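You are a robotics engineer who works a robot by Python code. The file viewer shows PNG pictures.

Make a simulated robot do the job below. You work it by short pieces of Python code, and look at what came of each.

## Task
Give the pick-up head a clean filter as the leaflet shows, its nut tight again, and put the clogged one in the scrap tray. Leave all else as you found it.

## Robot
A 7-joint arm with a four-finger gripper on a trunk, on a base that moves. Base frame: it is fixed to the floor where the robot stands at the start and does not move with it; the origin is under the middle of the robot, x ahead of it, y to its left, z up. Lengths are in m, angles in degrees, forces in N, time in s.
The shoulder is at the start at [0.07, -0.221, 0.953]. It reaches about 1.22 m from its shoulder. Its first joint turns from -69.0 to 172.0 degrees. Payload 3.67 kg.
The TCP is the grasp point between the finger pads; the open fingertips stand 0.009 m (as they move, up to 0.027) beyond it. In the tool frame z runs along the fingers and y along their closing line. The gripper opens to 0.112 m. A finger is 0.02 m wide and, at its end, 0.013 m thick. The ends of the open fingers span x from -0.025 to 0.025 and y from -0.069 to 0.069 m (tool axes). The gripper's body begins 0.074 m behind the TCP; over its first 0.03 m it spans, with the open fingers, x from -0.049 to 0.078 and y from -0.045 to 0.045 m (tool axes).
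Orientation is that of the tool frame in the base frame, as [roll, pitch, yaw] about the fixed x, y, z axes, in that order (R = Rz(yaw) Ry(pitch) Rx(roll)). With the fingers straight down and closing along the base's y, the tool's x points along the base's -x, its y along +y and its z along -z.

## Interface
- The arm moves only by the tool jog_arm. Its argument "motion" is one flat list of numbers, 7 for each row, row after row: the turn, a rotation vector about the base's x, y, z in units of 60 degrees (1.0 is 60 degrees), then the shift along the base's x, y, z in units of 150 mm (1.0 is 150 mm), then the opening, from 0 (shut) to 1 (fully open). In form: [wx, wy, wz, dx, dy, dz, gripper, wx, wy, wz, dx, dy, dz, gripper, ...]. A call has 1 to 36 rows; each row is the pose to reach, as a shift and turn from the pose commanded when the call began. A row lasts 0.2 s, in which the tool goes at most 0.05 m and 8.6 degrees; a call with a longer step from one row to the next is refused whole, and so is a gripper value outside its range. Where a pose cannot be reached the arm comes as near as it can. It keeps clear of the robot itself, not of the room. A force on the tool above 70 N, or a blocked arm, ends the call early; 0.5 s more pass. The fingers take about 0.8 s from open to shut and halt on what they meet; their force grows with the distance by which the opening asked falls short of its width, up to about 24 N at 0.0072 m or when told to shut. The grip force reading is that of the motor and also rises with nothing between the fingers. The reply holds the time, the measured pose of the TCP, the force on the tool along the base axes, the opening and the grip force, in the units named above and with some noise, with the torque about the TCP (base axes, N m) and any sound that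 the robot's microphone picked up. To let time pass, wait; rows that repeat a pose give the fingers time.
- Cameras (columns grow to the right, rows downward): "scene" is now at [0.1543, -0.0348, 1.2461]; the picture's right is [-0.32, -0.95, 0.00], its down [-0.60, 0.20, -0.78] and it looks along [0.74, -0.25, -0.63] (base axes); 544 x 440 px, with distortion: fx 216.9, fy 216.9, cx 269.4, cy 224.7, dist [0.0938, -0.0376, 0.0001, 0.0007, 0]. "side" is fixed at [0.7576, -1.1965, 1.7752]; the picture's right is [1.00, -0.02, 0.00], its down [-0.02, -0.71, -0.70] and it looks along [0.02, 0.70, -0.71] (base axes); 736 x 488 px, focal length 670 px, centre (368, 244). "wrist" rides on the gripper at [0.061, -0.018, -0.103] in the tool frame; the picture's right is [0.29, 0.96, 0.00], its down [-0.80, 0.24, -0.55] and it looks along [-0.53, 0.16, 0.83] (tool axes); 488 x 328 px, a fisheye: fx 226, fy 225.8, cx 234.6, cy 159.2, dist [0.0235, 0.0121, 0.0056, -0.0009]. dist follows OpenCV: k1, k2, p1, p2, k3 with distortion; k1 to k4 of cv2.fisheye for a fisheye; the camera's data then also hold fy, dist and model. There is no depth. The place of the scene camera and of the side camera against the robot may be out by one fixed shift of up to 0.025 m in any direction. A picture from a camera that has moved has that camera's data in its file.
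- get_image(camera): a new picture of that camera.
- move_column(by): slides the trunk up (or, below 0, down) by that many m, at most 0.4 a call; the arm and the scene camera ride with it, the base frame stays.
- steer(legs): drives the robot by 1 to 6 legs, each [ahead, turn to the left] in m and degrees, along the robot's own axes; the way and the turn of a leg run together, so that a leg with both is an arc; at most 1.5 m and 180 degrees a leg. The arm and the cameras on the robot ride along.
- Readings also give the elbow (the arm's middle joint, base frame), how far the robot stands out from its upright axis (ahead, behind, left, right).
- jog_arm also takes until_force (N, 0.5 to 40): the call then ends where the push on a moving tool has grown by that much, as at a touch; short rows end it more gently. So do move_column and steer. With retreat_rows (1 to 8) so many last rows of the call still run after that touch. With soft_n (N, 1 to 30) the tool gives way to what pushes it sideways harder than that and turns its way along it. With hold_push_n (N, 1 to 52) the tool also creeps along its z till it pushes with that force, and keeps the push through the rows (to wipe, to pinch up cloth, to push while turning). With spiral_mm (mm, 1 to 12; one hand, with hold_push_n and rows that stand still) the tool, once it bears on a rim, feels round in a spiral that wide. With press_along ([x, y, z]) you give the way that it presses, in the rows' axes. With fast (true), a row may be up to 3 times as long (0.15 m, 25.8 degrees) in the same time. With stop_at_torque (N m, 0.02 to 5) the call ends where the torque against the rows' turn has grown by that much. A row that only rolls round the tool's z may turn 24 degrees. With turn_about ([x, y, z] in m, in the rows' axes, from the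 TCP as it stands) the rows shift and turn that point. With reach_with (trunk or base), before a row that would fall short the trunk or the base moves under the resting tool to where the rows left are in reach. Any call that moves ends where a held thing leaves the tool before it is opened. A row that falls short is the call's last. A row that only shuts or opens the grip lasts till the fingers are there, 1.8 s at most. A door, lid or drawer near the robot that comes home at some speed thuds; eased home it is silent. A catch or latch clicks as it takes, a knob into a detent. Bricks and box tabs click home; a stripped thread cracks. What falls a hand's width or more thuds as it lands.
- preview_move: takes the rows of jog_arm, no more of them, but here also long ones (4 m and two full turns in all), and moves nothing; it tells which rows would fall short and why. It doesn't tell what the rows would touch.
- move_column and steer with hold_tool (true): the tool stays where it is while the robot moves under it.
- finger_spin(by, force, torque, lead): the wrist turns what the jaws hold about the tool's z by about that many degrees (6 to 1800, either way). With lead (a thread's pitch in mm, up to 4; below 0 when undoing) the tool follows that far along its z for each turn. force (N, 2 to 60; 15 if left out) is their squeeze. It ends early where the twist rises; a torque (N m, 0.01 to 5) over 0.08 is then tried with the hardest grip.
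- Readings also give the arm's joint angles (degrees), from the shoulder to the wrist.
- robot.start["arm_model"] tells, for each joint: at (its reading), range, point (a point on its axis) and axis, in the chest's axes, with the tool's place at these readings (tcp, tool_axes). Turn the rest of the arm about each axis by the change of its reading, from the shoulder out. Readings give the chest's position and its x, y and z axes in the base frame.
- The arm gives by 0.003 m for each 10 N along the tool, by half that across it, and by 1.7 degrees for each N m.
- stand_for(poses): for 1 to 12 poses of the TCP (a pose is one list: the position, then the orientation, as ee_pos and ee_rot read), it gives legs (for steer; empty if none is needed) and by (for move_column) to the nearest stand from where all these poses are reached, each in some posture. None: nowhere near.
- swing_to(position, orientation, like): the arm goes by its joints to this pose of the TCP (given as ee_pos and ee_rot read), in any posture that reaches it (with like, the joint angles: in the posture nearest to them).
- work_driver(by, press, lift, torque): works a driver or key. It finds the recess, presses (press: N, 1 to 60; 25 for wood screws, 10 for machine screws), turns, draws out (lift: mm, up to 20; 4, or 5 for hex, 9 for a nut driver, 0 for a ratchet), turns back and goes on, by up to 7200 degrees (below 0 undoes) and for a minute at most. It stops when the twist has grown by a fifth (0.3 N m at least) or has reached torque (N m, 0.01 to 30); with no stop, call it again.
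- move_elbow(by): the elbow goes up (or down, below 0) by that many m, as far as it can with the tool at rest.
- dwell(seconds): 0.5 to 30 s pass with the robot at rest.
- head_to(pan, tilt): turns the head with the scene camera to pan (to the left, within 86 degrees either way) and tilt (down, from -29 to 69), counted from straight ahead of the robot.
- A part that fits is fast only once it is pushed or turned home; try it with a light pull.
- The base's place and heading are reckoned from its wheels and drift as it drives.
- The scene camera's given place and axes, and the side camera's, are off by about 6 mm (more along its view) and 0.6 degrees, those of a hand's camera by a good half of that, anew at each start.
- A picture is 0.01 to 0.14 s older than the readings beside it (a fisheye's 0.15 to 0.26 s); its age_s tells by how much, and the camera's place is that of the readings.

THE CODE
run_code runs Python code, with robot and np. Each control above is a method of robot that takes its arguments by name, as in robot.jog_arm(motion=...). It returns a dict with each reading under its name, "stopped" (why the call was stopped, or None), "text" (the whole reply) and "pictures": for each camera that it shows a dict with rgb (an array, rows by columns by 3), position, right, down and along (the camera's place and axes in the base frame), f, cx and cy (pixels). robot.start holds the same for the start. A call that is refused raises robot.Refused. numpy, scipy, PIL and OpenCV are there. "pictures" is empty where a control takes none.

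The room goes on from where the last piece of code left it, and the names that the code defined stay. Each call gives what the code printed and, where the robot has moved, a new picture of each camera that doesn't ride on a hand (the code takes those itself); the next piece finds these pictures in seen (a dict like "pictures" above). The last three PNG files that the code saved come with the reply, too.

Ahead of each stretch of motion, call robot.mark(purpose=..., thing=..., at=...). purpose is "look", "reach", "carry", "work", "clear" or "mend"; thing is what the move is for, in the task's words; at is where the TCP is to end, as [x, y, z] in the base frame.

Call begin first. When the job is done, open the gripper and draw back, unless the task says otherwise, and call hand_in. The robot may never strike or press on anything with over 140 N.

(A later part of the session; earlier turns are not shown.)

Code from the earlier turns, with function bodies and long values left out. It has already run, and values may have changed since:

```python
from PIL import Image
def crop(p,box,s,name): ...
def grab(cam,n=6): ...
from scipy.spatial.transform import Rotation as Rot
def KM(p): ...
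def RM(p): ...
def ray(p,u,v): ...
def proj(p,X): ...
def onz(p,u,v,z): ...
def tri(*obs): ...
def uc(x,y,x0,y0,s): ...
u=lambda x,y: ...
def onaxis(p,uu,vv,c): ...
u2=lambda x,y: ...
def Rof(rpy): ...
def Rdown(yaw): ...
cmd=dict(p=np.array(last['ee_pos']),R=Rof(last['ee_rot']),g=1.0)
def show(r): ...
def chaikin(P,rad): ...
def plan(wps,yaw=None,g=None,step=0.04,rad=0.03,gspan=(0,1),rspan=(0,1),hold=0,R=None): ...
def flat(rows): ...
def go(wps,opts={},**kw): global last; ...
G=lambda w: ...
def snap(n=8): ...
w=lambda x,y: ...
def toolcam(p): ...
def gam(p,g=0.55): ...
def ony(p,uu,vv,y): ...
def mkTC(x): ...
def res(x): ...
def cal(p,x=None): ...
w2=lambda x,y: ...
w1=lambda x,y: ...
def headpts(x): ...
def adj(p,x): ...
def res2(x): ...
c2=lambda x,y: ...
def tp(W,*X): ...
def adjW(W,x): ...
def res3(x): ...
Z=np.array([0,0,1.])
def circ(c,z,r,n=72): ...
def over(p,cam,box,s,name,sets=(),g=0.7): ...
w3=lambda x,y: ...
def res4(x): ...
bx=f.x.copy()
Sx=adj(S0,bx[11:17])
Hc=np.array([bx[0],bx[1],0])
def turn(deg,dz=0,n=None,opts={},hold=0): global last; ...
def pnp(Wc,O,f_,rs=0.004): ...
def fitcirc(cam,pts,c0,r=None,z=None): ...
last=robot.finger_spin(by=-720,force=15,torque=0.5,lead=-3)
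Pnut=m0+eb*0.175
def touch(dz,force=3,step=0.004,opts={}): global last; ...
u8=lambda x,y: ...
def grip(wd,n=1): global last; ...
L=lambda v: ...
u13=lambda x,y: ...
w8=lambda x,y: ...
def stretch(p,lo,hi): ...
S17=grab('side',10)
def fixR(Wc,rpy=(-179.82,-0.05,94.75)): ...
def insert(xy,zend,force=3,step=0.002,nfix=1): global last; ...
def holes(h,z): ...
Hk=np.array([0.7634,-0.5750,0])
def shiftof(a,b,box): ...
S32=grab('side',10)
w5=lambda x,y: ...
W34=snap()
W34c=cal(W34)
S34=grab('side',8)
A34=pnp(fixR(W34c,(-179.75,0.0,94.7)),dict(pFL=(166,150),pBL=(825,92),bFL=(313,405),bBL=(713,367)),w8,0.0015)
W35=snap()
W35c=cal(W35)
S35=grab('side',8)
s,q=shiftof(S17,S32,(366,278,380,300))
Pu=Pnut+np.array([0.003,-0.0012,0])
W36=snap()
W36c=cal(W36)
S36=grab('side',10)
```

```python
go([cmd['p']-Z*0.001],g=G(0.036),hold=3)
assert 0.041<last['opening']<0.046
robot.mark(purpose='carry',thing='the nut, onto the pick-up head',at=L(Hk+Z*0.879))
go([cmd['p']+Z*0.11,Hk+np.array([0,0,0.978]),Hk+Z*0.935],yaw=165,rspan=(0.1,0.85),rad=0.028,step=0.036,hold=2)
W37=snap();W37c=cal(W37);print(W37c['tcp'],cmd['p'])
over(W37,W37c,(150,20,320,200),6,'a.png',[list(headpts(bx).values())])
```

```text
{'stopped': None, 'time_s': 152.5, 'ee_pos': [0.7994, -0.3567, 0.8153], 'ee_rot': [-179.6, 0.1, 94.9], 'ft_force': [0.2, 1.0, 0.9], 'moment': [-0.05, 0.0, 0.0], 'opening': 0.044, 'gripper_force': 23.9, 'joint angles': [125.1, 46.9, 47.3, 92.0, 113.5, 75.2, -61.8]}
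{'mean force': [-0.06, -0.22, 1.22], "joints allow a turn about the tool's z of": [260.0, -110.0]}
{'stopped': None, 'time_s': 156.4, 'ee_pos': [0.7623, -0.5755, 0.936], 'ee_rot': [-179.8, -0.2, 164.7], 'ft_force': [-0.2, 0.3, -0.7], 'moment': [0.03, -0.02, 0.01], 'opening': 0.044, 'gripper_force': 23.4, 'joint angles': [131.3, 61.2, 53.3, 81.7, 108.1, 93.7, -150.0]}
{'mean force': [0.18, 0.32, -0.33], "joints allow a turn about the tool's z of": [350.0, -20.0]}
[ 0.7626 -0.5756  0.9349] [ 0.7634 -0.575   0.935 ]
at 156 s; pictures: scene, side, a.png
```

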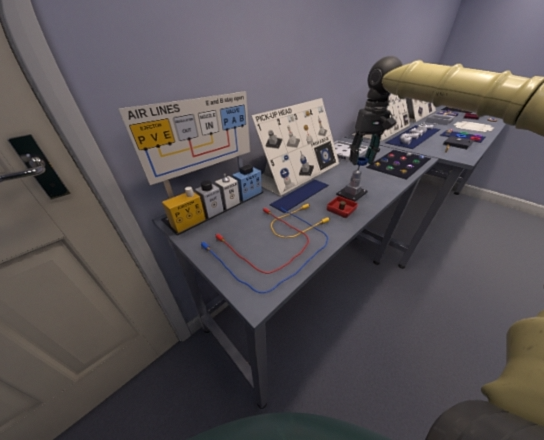

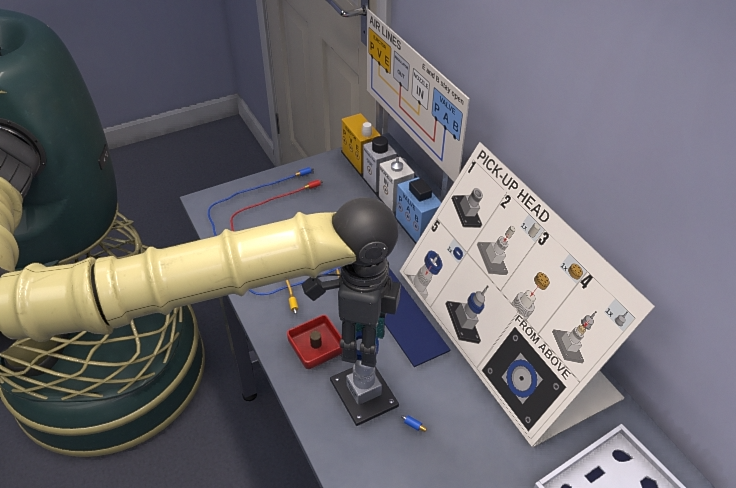

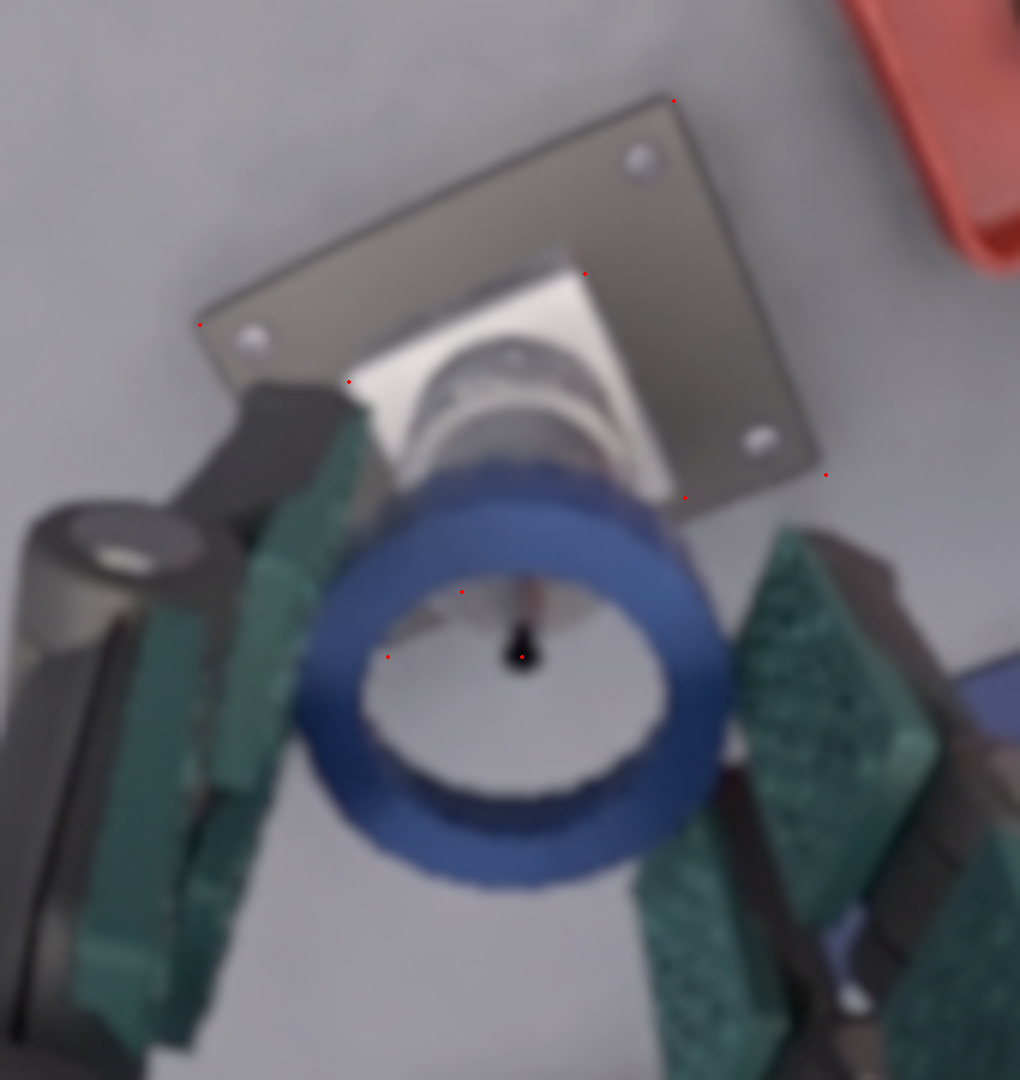

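```python
w6=lambda x,y:uc(x,y,150,20,6)
A37=pnp(W37c,dict(pFR=(190,322),pFL=(669,93),pBL=(828,468),bFL=(577,268),bFR=(342,376),bBL=(679,495)),w6,0.002)
cmd['p']=A37['tcp'].copy()
go([[0.7637,-0.5747,0.897]],step=0.012,hold=2)
W38=snap();W38c=cal(W38);print(W38c['tcp'],cmd['p'])
over(W38,W38c,(150,20,320,200),6,'a.png',[list(headpts(bx).values())])
```

```text
pnp [ 0.0013  0.0011 -0.002  -0.0001 -0.0004 -0.001 ] 4.1 tcp [ 0.7639 -0.5744  0.9329] [-179.692    -0.2492  164.7236]
{'stopped': None, 'time_s': 157.6, 'ee_pos': [0.7631, -0.5758, 0.9003], 'ee_rot': [-179.8, -0.2, 164.7], 'ft_force': [0.0, 0.2, -1.3], 'moment': [0.02, -0.03, -0.01], 'opening': 0.044, 'gripper_force': 24.0, 'joint angles': [129.5, 62.2, 52.5, 83.4, 107.2, 90.8, -149.4]}
{'mean force': [0.3, -0.12, -0.48], "joints allow a turn about the tool's z of": [350.0, -20.0]}
[ 0.7626 -0.5761  0.8993] [ 0.7637 -0.5747  0.897 ]
at 158 s; pictures: scene, side, a.png
```

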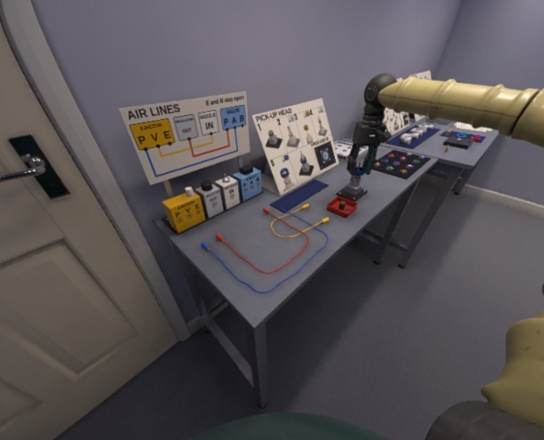

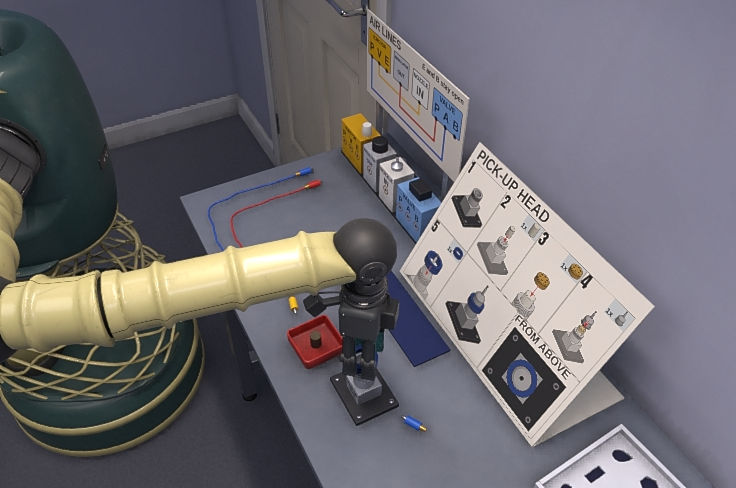

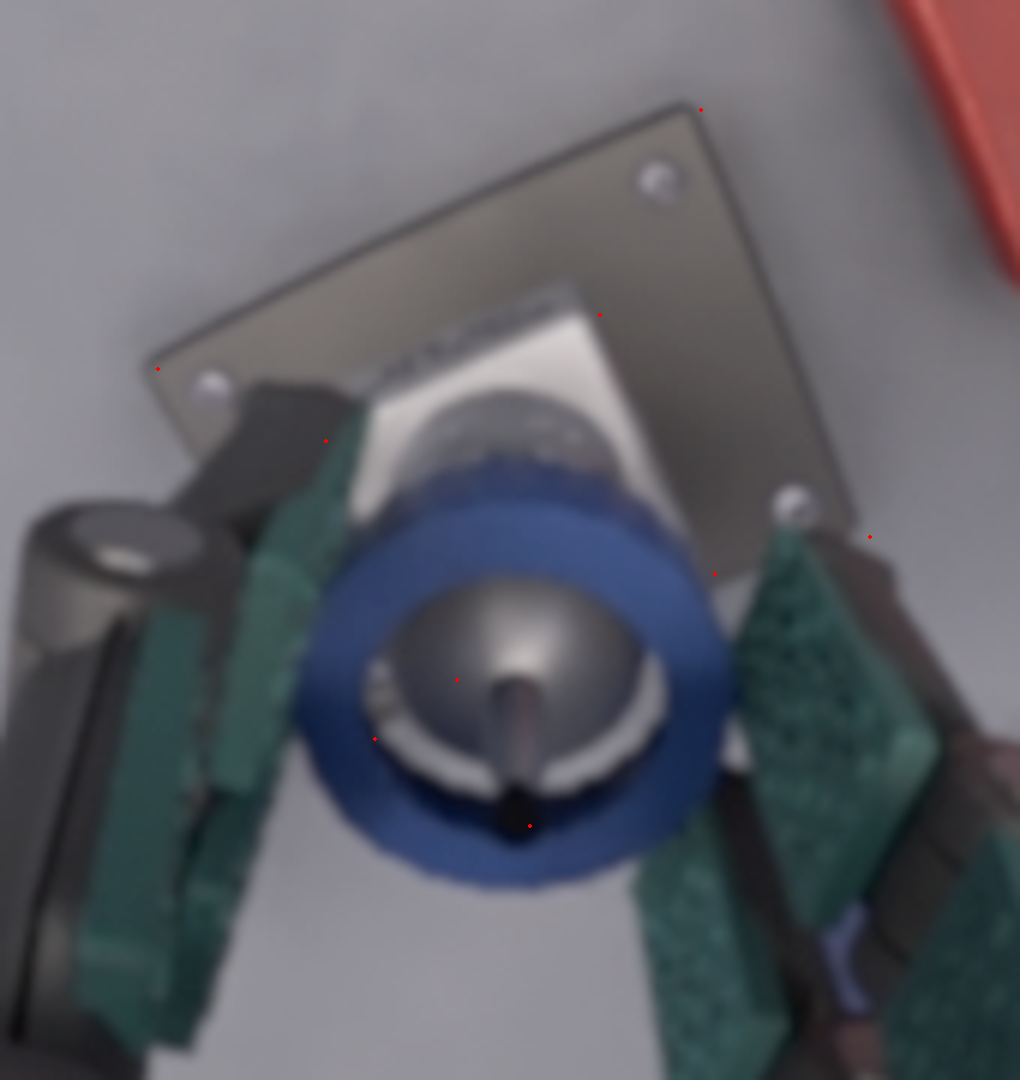

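```python
A38=pnp(W38c,dict(pFR=(140,366),pFL=(690,102),pBL=(861,526),bFL=(583,309),tip=(516,820)),w6,0.002)
cmd['p']=A38['tcp'].copy()
insert([0.7637,-0.5747],0.872,force=4,step=0.002)
W39=snap();W39c=cal(W39);print(W39c['tcp'],cmd['p'])
over(W39,W39c,(150,20,320,200),6,'a.png',[list(headpts(bx).values())])
S39=grab('side');over(S39,Sx,(315,330,415,430),8,'b.png',[circ(Hc,0.841,0.023),circ(Hc,0.848,0.023)])
```

```text
pnp [ 0.0012  0.0016 -0.0009  0.0036 -0.0006 -0.0017] 8.6 tcp [ 0.7638 -0.5745  0.8985] [-179.9144   -0.2753  164.6255]
{'stopped': "stopped in row 13: the force on the tool changed by as much as was asked; the commanded pose now lies on the row's line, as far along as the tool got", 'time_s': 160.8, 'ee_pos': [0.7633, -0.576, 0.8788], 'ee_rot': [-179.8, -0.1, 164.7], 'ft_force': [2.7, 1.1, -0.1], 'moment': [0.04, -0.01, -0.03], 'opening': 0.044, 'gripper_force': 23.7, 'joint angles': [128.4, 62.7, 52.0, 84.1, 106.6, 89.1, -149.2]}
{"joints allow a turn about the tool's z of": [350.0, -20.0], 'stopped in row 13': "the force on the tool changed by as much as was asked; the commanded pose now lies on the row's line, as far along as the tool got"}
cmd [ 0.7637 -0.5747  0.877 ]
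[ 0.7631 -0.5746  0.877 ] [ 0.7637 -0.5747  0.877 ]
at 161 s; pictures: scene, side, a.png, b.png
```

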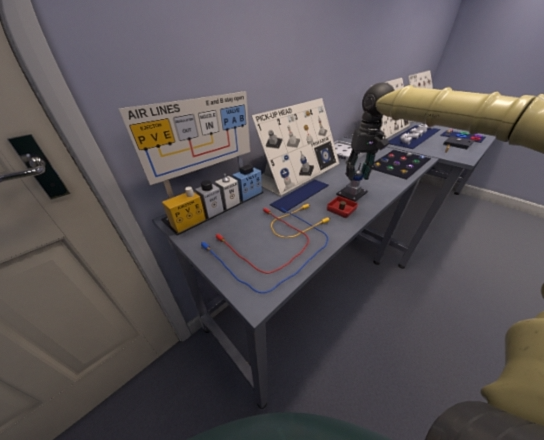

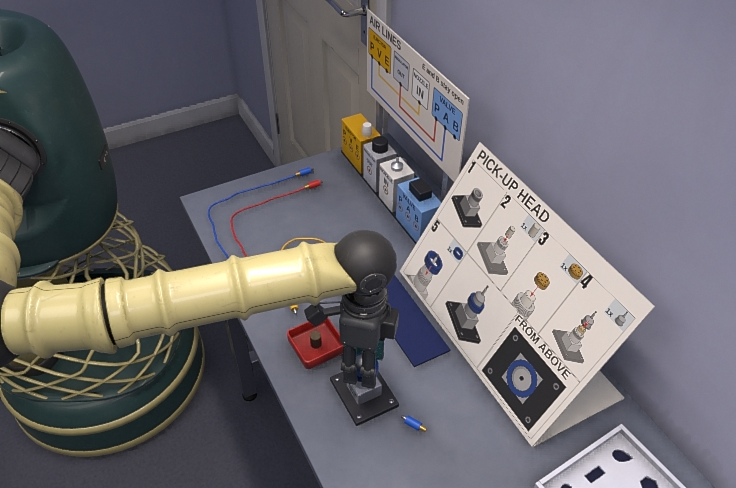

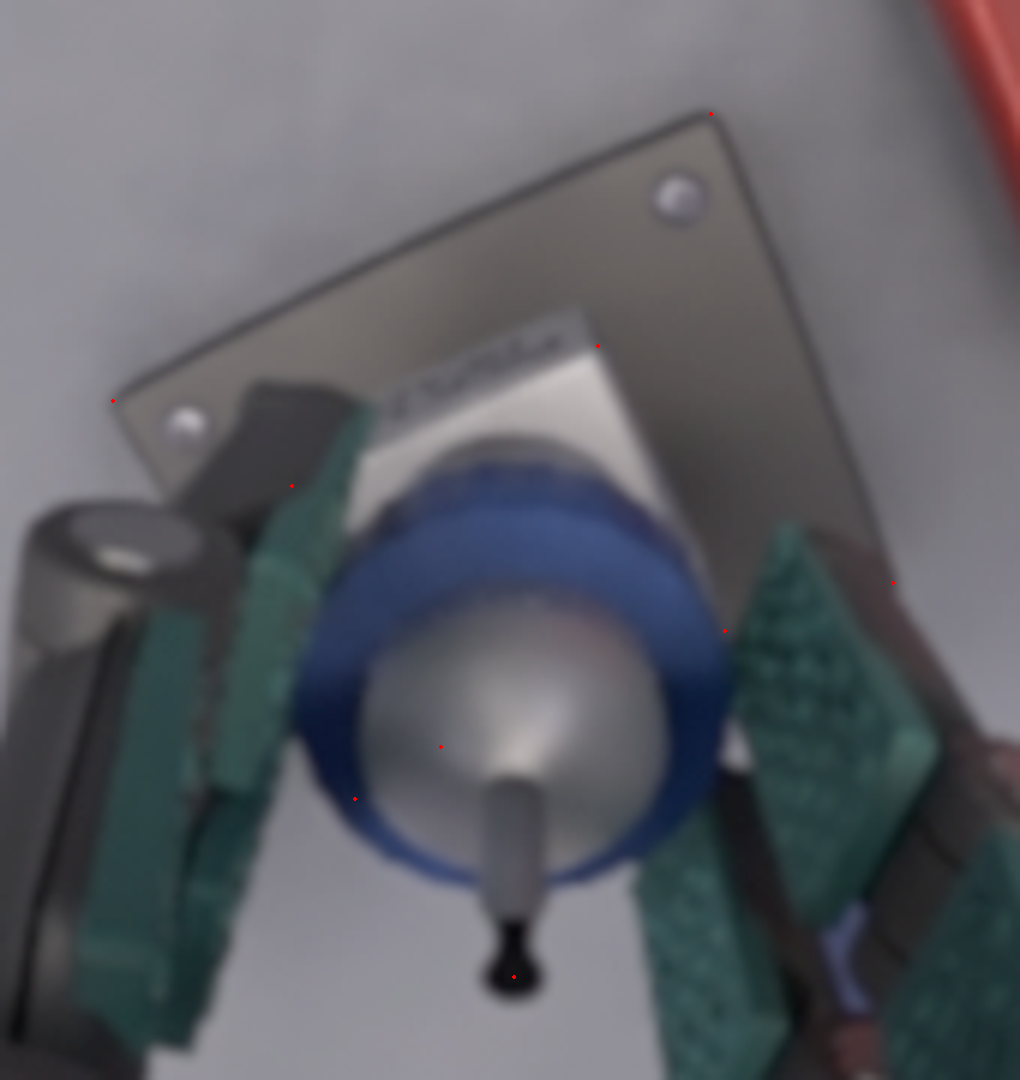

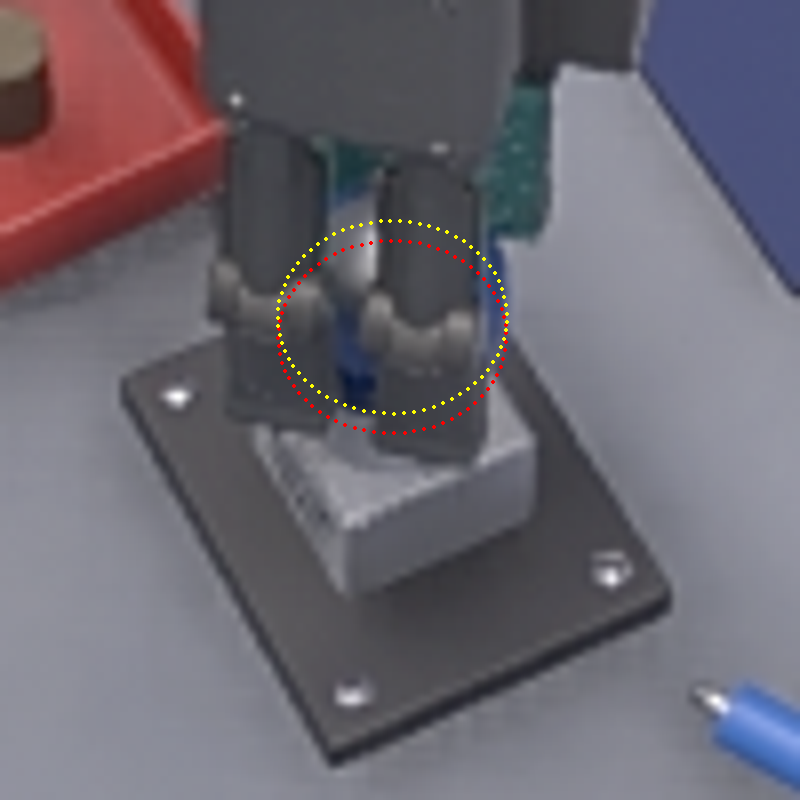

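```python
robot.mark(purpose='work',thing="the pick-up head's nut",at=L(Hk+Z*0.869))
def screw(deg,dxy=(0,0),dz=0,opts={},step=20):
    global last
    n=int(np.ceil(abs(deg)/step))
    rows=[[0,0,deg/60*i/n,*(np.array(dxy)/0.15*min(1,i/3)),dz/0.15*i/n,cmd['g']] for i in range(1,n+1)]
    last=robot.jog_arm(motion=flat(rows),**opts);print(last['text'])
screw(-180,dxy=(0.0004,0.0001),opts=dict(hold_push_n=4,stop_at_torque=0.25),step=14)
W40=snap();W40c=cal(W40);print(W40c['tcp'],cmd['p'])
over(W40,W40c,(150,20,320,200),6,'a.png',[])
S40=grab('side');over(S40,Sx,(315,330,415,430),8,'b.png',[circ(Hc,0.841,0.023),circ(Hc,0.848,0.023)])
```

```text
time_s: 163.9
ee_pos: [0.7651, -0.5768, 0.8774]
ee_rot: [-179.8, -0.3, -14.9]
ft_force: [6.4, -2.4, 3.8]
moment: [0.0, -0.02, 0.04]
opening: 0.044
gripper_force: 24.2
joint angles: [137.3, 58.3, 36.7, 84.2, 113.9, 82.2, 28.1]
elbow: [0.287, -0.6511, 1.1476]
joints allow a turn about the tool's z of: [170.0, -200.0]
trunk travel left (down, up): [-0.401, 0.439]
robot x, y, heading: [-0.0014, -0.0043, 0.4]
stands out: [0.852, 0.28, 0.3, 0.743]
chest position: [0.0001, -0.0005, 0.9527]
chest axes: [[1.0, -0.0001, -0.0003], [0.0001, 1.0, 0.0009], [0.0003, -0.0009, 1.0]]
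head pan, tilt: [-18.4, 38.9]
[ 0.7665 -0.5753  0.8754] [ 0.7637 -0.5747  0.877 ]
at 164 s; pictures: scene, side, a.png, b.png
```

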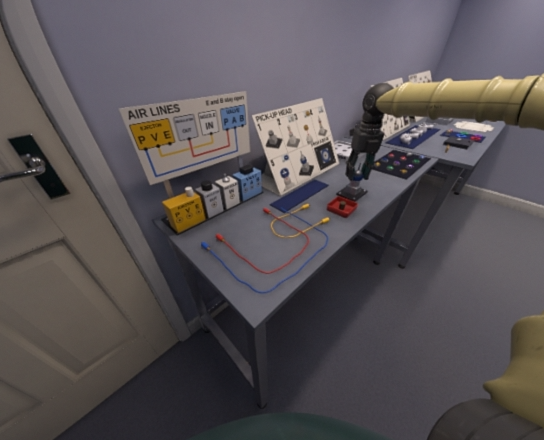

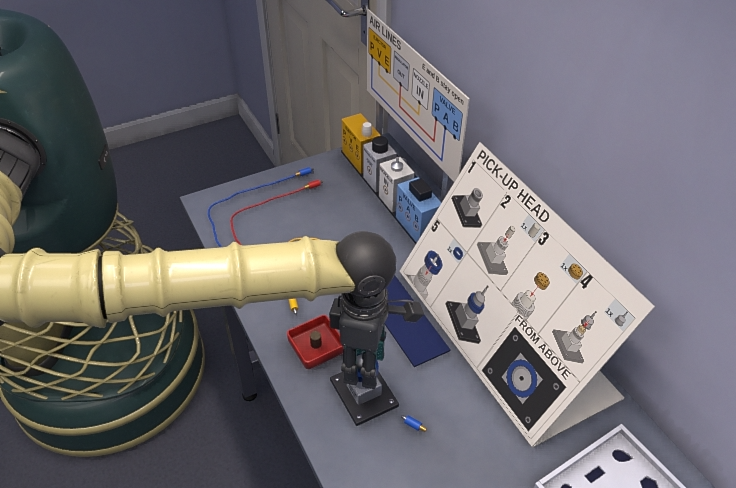

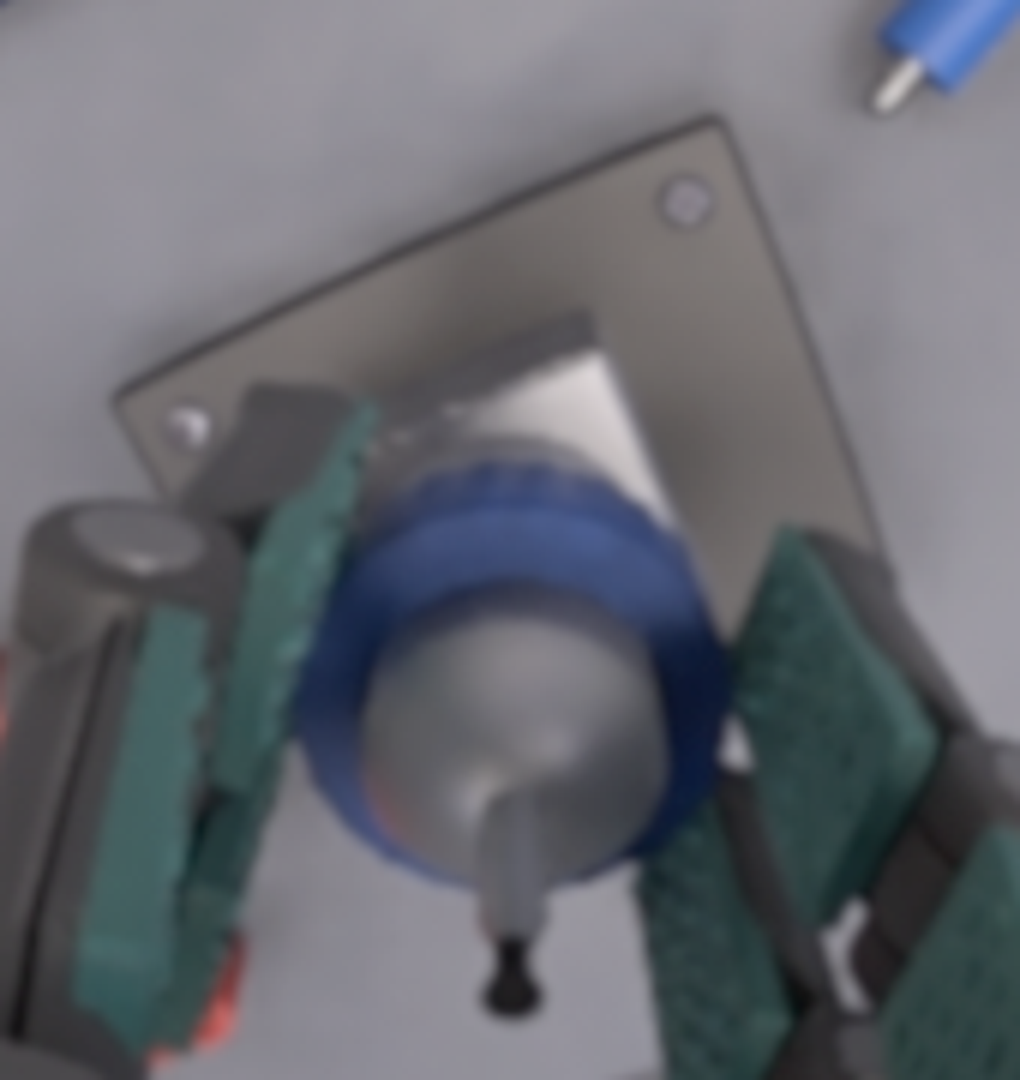

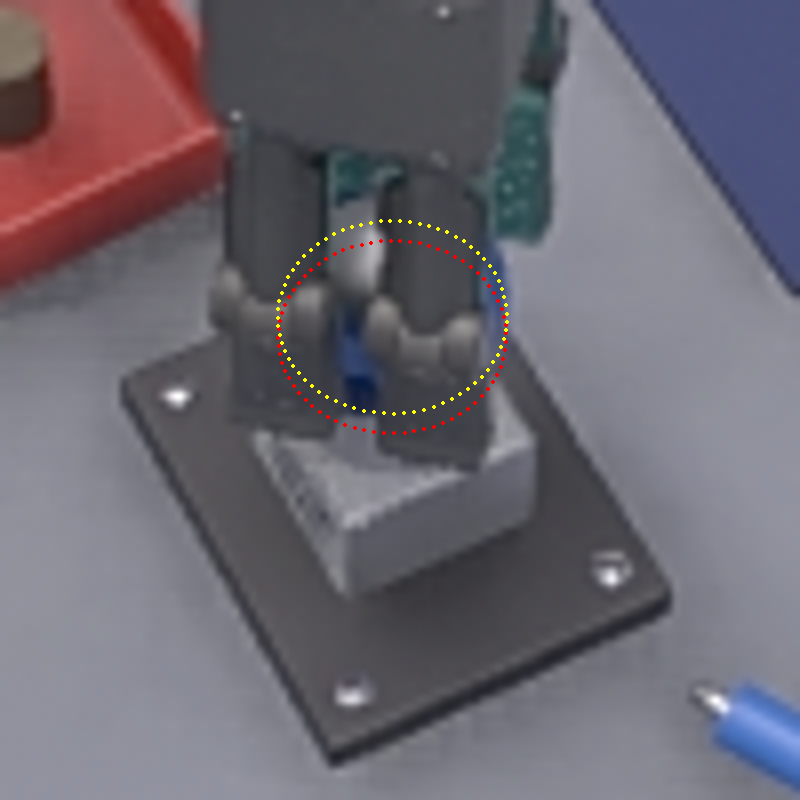

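```python
yaw=-15.0;total=180.0
def vv(y): return Rot.from_euler('z',y-165,degrees=True).apply([-0.00038,0.00015,0])[:2]
def stroke(deg,dxy=(0,0),dz=0,opts={},step=22):
    global last,yaw
    n=int(np.ceil(abs(deg)/step))
    rows=[[0,0,deg/60*i/n,*((np.array(dxy)*min(1,i/3)+vv(yaw+deg*i/n)-vv(yaw))/0.15),dz/0.15*i/n,cmd['g']] for i in range(1,n+1)]
    last=robot.jog_arm(motion=flat(rows),**opts);show(last)
    done=deg
    if last['stopped']: done=np.sign(deg)*((np.sign(deg)*(last['ee_rot'][2]-yaw)+3)%360-3)
    yaw+=done;return done
push=dict(hold_push_n=3,stop_at_torque=0.25)
total-=stroke(-150,dxy=(0.0009,-0.0003),opts=push,step=18)
assert not last['stopped']
fx=np.array(last['ft_force'][:2])*0.00012
grip(0.056);stroke(330,dxy=fx,dz=0.0005);grip(0.036)
total-=stroke(-330,opts=push);print(total,yaw)
S41=grab('side');over(S41,Sx,(315,330,415,430),8,'b.png',[circ(Hc,0.841,0.023),circ(Hc,0.848,0.023)])
W41=snap();W41c=cal(W41);over(W41,W41c,(150,30,320,230),5,'a.png',[])
```

```text
{'stopped': None, 'time_s': 166.4, 'ee_pos': [0.7625, -0.5758, 0.877], 'ee_rot': [-179.7, 0.1, -165.2], 'ft_force': [2.5, -0.9, 4.4], 'moment': [0.01, 0.02, 0.04], 'opening': 0.044, 'gripper_force': 24.1, 'joint angles': [145.7, 48.1, 16.4, 84.3, 127.8, 71.8, 172.0]}
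{"joints allow a turn about the tool's z of": [20.0, -350.0]}
{'stopped': None, 'time_s': 167.4, 'ee_pos': [0.7626, -0.5757, 0.8765], 'ee_rot': [-179.8, 0.0, -165.3], 'ft_force': [-0.4, -0.4, -0.4], 'moment': [0.01, 0.03, 0.0], 'opening': 0.056, 'gripper_force': 0.0, 'joint angles': [145.7, 48.0, 16.3, 84.3, 127.8, 71.8, 172.1]}
{'mean force': [-0.35, 0.12, -0.22], "joints allow a turn about the tool's z of": [20.0, -350.0]}
{'stopped': None, 'time_s': 171.1, 'ee_pos': [0.7628, -0.5767, 0.8757], 'ee_rot': [179.9, 0.0, 165.1], 'ft_force': [-0.1, -0.1, 0.9], 'moment': [-0.01, 0.03, -0.03], 'opening': 0.056, 'gripper_force': 0.0, 'joint angles': [128.8, 62.5, 50.9, 84.1, 107.2, 88.4, -149.6]}
{"joints allow a turn about the tool's z of": [350.0, -20.0]}
{'stopped': None, 'time_s': 171.6, 'ee_pos': [0.7627, -0.5756, 0.8768], 'ee_rot': [-179.6, -0.2, 165.0], 'ft_force': [-0.2, 0.5, 0.4], 'moment': [0.01, 0.04, 0.01], 'opening': 0.0446, 'gripper_force': 18.3, 'joint angles': [128.9, 62.4, 50.8, 84.2, 107.0, 88.6, -149.4]}
{'mean force': [0.27, 0.21, 0.33], "joints allow a turn about the tool's z of": [350.0, -20.0]}
{'stopped': None, 'time_s': 176.4, 'ee_pos': [0.7624, -0.5759, 0.8737], 'ee_rot': [-179.8, 0.2, -165.2], 'ft_force': [-1.6, 0.8, 3.0], 'moment': [-0.13, -0.06, 0.03], 'opening': 0.0446, 'gripper_force': 23.4, 'joint angles': [146.2, 46.8, 14.2, 84.5, 129.6, 70.3, 171.2]}
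{"joints allow a turn about the tool's z of": [20.0, -350.0]}
660.0 -165.0
at 176 s; pictures: scene, side, b.png, a.png
```

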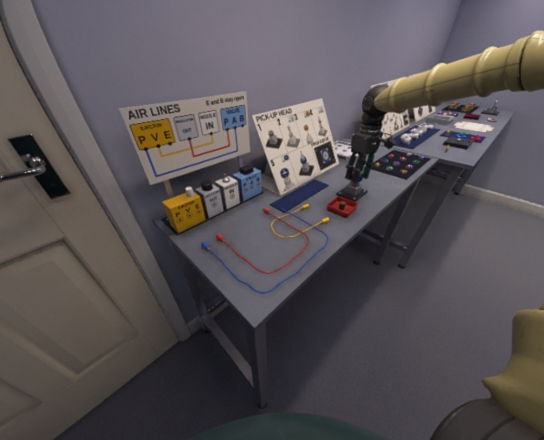

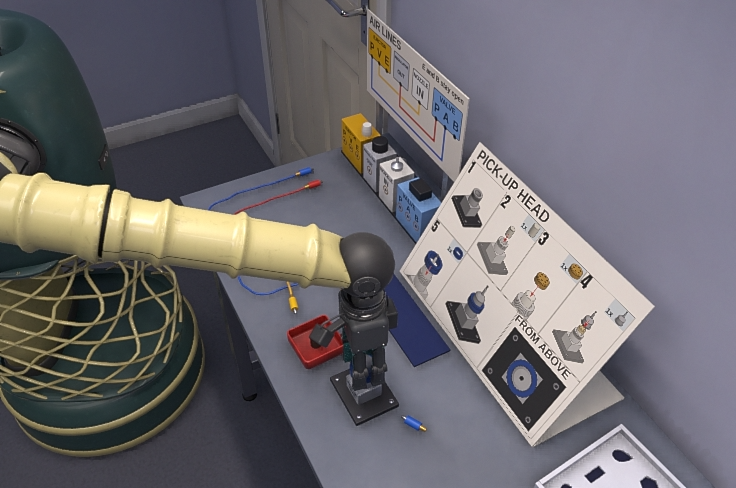

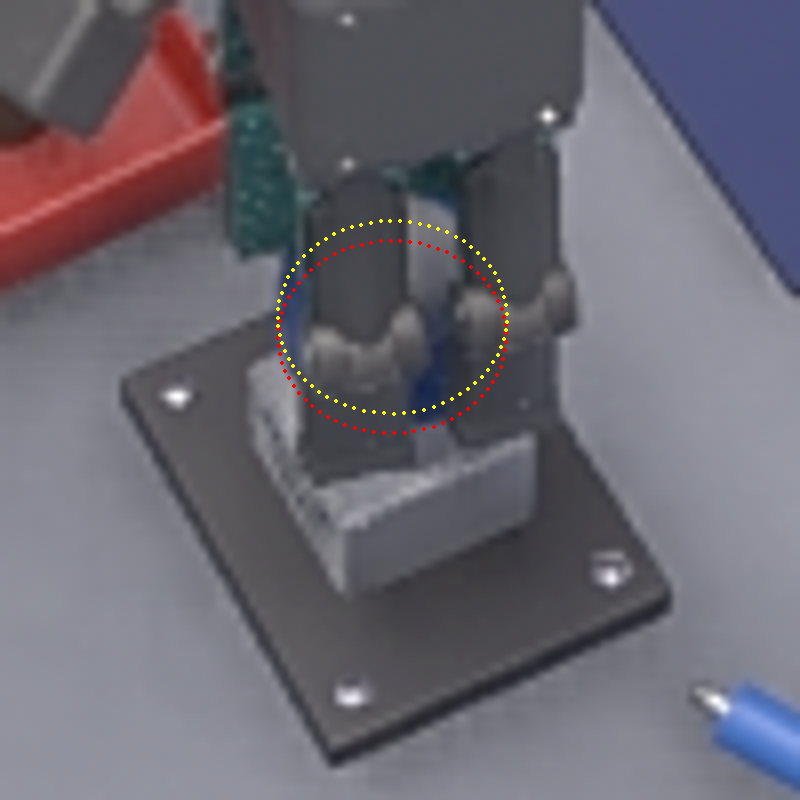

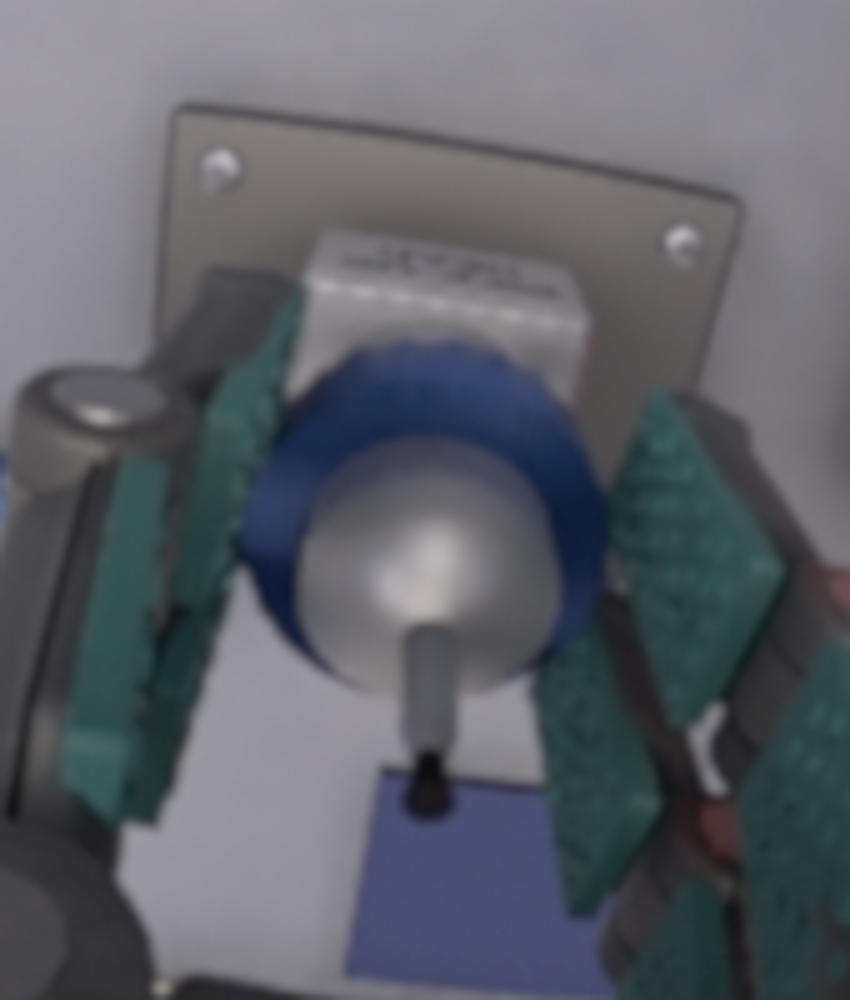

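```python
im=Image.fromarray(gam(snap(20),0.7)).crop((205,70,272,102));im=im.resize((67*16,32*30),Image.BICUBIC).rotate(180);im.save('c.png')
fx=np.array(last['ft_force'][:2])*0.0001
grip(0.056);stroke(320,dxy=fx,dz=-0.0005);grip(0.036,2)
total-=stroke(-280,opts=push);print(total,yaw)
S42=grab('side');over(S42,Sx,(315,330,415,430),8,'b.png',[circ(Hc,0.841,0.023)])
W42=snap();W42c=cal(W42);over(W42,W42c,(150,30,320,230),5,'a.png',[])
```

```text
{'stopped': None, 'time_s': 177.2, 'ee_pos': [0.7632, -0.5767, 0.8734], 'ee_rot': [-179.8, 0.2, -165.2], 'ft_force': [0.4, -0.3, 0.0], 'moment': [0.05, 0.0, 0.01], 'opening': 0.0561, 'gripper_force': 0.1, 'joint angles': [146.2, 46.8, 14.2, 84.5, 129.6, 70.3, 171.2]}
{'mean force': [-0.63, -0.4, 0.84], "joints allow a turn about the tool's z of": [20.0, -350.0]}
{'stopped': None, 'time_s': 180.6, 'ee_pos': [0.7633, -0.5761, 0.8718], 'ee_rot': [-179.9, 0.0, 155.1], 'ft_force': [0.0, -0.4, 0.3], 'moment': [0.03, 0.01, 0.0], 'opening': 0.0561, 'gripper_force': 0.0, 'joint angles': [129.5, 62.3, 49.5, 84.4, 107.5, 87.6, -139.7]}
{"joints allow a turn about the tool's z of": [340.0, -30.0]}
{'stopped': None, 'time_s': 181.7, 'ee_pos': [0.7629, -0.5762, 0.8719], 'ee_rot': [-179.9, -0.1, 155.1], 'ft_force': [-0.3, 1.3, 0.1], 'moment': [0.16, -0.04, -0.02], 'opening': 0.0446, 'gripper_force': 23.6, 'joint angles': [129.5, 62.3, 49.5, 84.4, 107.6, 87.6, -139.6]}
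{'mean force': [-0.22, 0.71, 0.02], "joints allow a turn about the tool's z of": [340.0, -30.0]}
{'stopped': None, 'time_s': 185.8, 'ee_pos': [0.7625, -0.5771, 0.8714], 'ee_rot': [-179.9, 0.0, -125.5], 'ft_force': [1.8, -1.9, 3.0], 'moment': [-0.01, 0.06, 0.03], 'opening': 0.0446, 'gripper_force': 23.1, 'joint angles': [144.3, 50.4, 19.7, 84.4, 124.8, 73.3, 133.8]}
{"joints allow a turn about the tool's z of": [60.0, -310.0]}
940.0 -125.0
at 186 s; pictures: scene, side, c.png, b.png, a.png
```

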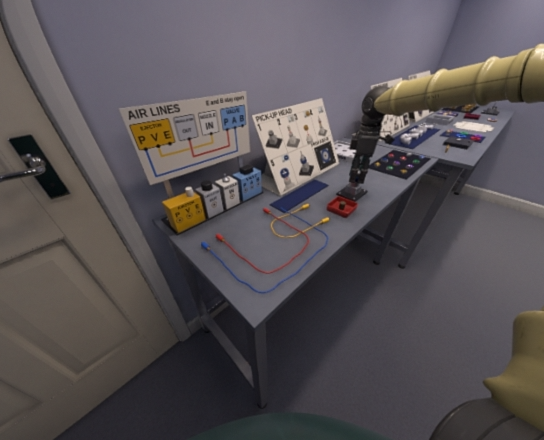

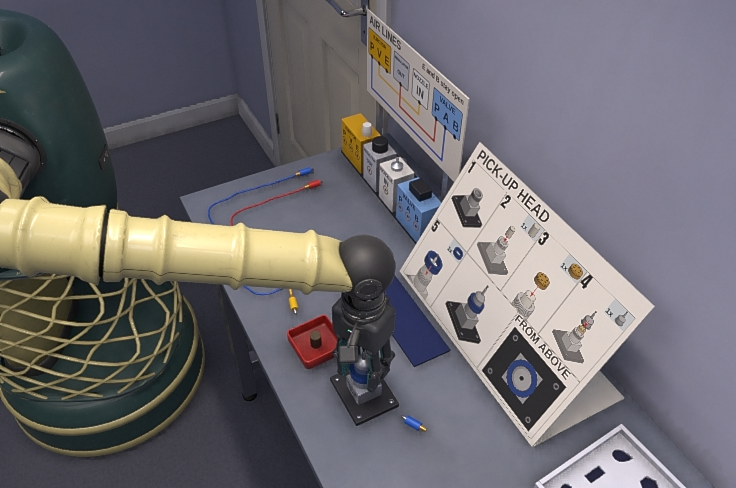

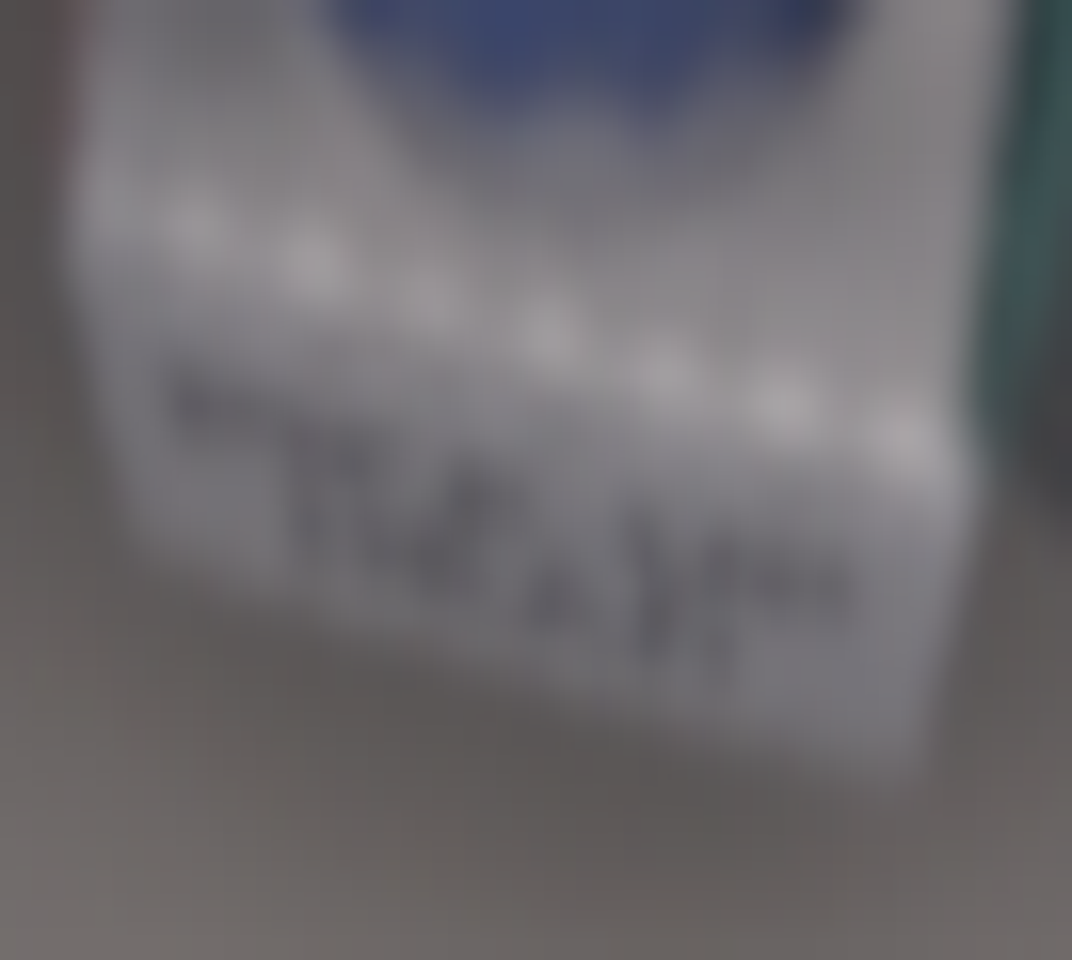

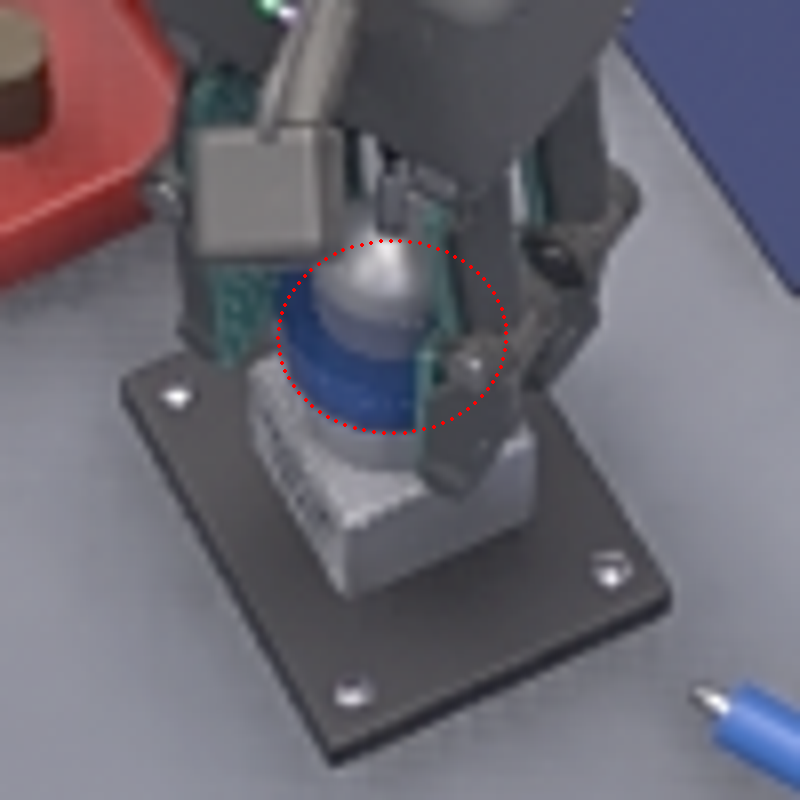

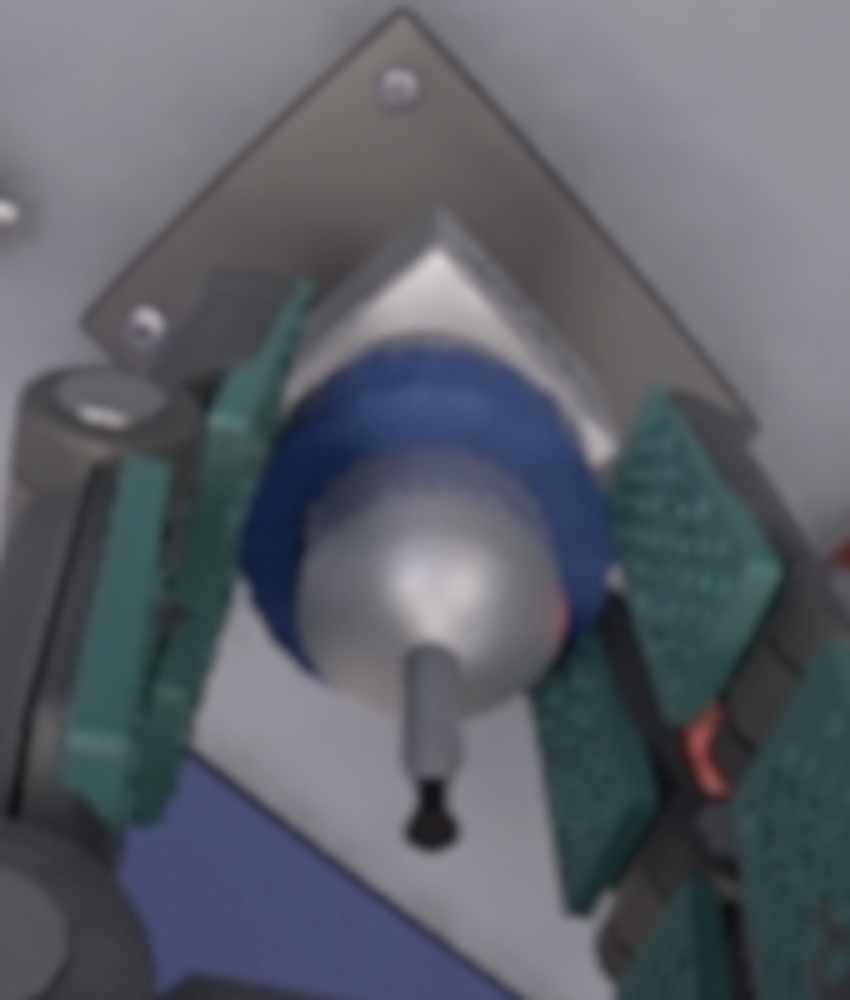

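```python
grip(0.056);stroke(280,dz=-0.0003);grip(0.034,2)
total-=stroke(-270,opts=dict(hold_push_n=3,stop_at_torque=0.2),step=9);print(total,yaw)
S43=grab('side');over(S43,Sx,(315,330,415,430),8,'b.png',[circ(Hc,0.841,0.023)])
W43=snap();W43c=cal(W43);over(W43,W43c,(150,30,320,230),6,'a.png',[])
```

```text
{'stopped': None, 'time_s': 186.9, 'ee_pos': [0.7627, -0.577, 0.8711], 'ee_rot': [-179.9, 0.0, -125.6], 'ft_force': [0.3, 0.2, 0.4], 'moment': [0.0, -0.01, -0.03], 'opening': 0.0553, 'gripper_force': 0.1, 'joint angles': [144.3, 50.3, 19.7, 84.4, 124.9, 73.3, 133.9]}
{'mean force': [-0.65, -0.12, -0.03], "joints allow a turn about the tool's z of": [60.0, -310.0]}
{'stopped': None, 'time_s': 189.9, 'ee_pos': [0.7634, -0.5759, 0.8682], 'ee_rot': [-180.0, -0.1, 155.2], 'ft_force': [-0.1, -0.7, -0.7], 'moment': [0.0, -0.01, 0.04], 'opening': 0.0553, 'gripper_force': 0.1, 'joint angles': [129.5, 62.2, 49.1, 84.4, 107.7, 87.2, -139.7]}
{"joints allow a turn about the tool's z of": [340.0, -30.0]}
{'stopped': None, 'time_s': 190.7, 'ee_pos': [0.763, -0.5756, 0.8685], 'ee_rot': [-180.0, -0.1, 155.2], 'ft_force': [-2.4, -1.4, 1.7], 'moment': [0.0, 0.01, 0.05], 'opening': 0.0447, 'gripper_force': 22.2, 'joint angles': [129.6, 62.2, 49.1, 84.4, 107.7, 87.2, -139.7]}
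{'mean force': [-0.28, -0.55, 0.65], "joints allow a turn about the tool's z of": [340.0, -30.0]}
{'stopped': 'stopped in row 16: the torque grew by the amount asked; the commanded pose is now the measured one', 'time_s': 194.4, 'ee_pos': [0.7637, -0.5754, 0.8688], 'ee_rot': [-179.9, -0.1, 22.2], 'ft_force': [-1.7, -0.5, -1.1], 'moment': [-0.04, 0.02, -0.28], 'opening': 0.0447, 'gripper_force': 22.2, 'joint angles': [136.0, 58.7, 37.8, 84.3, 113.2, 82.2, -8.8]}
{"joints allow a turn about the tool's z of": [210.0, -160.0], 'stopped in row 16': 'the torque grew by the amount asked; the commanded pose is now the measured one'}
1072.8 22.19999999999999
at 194 s; pictures: scene, side, b.png, a.png
```

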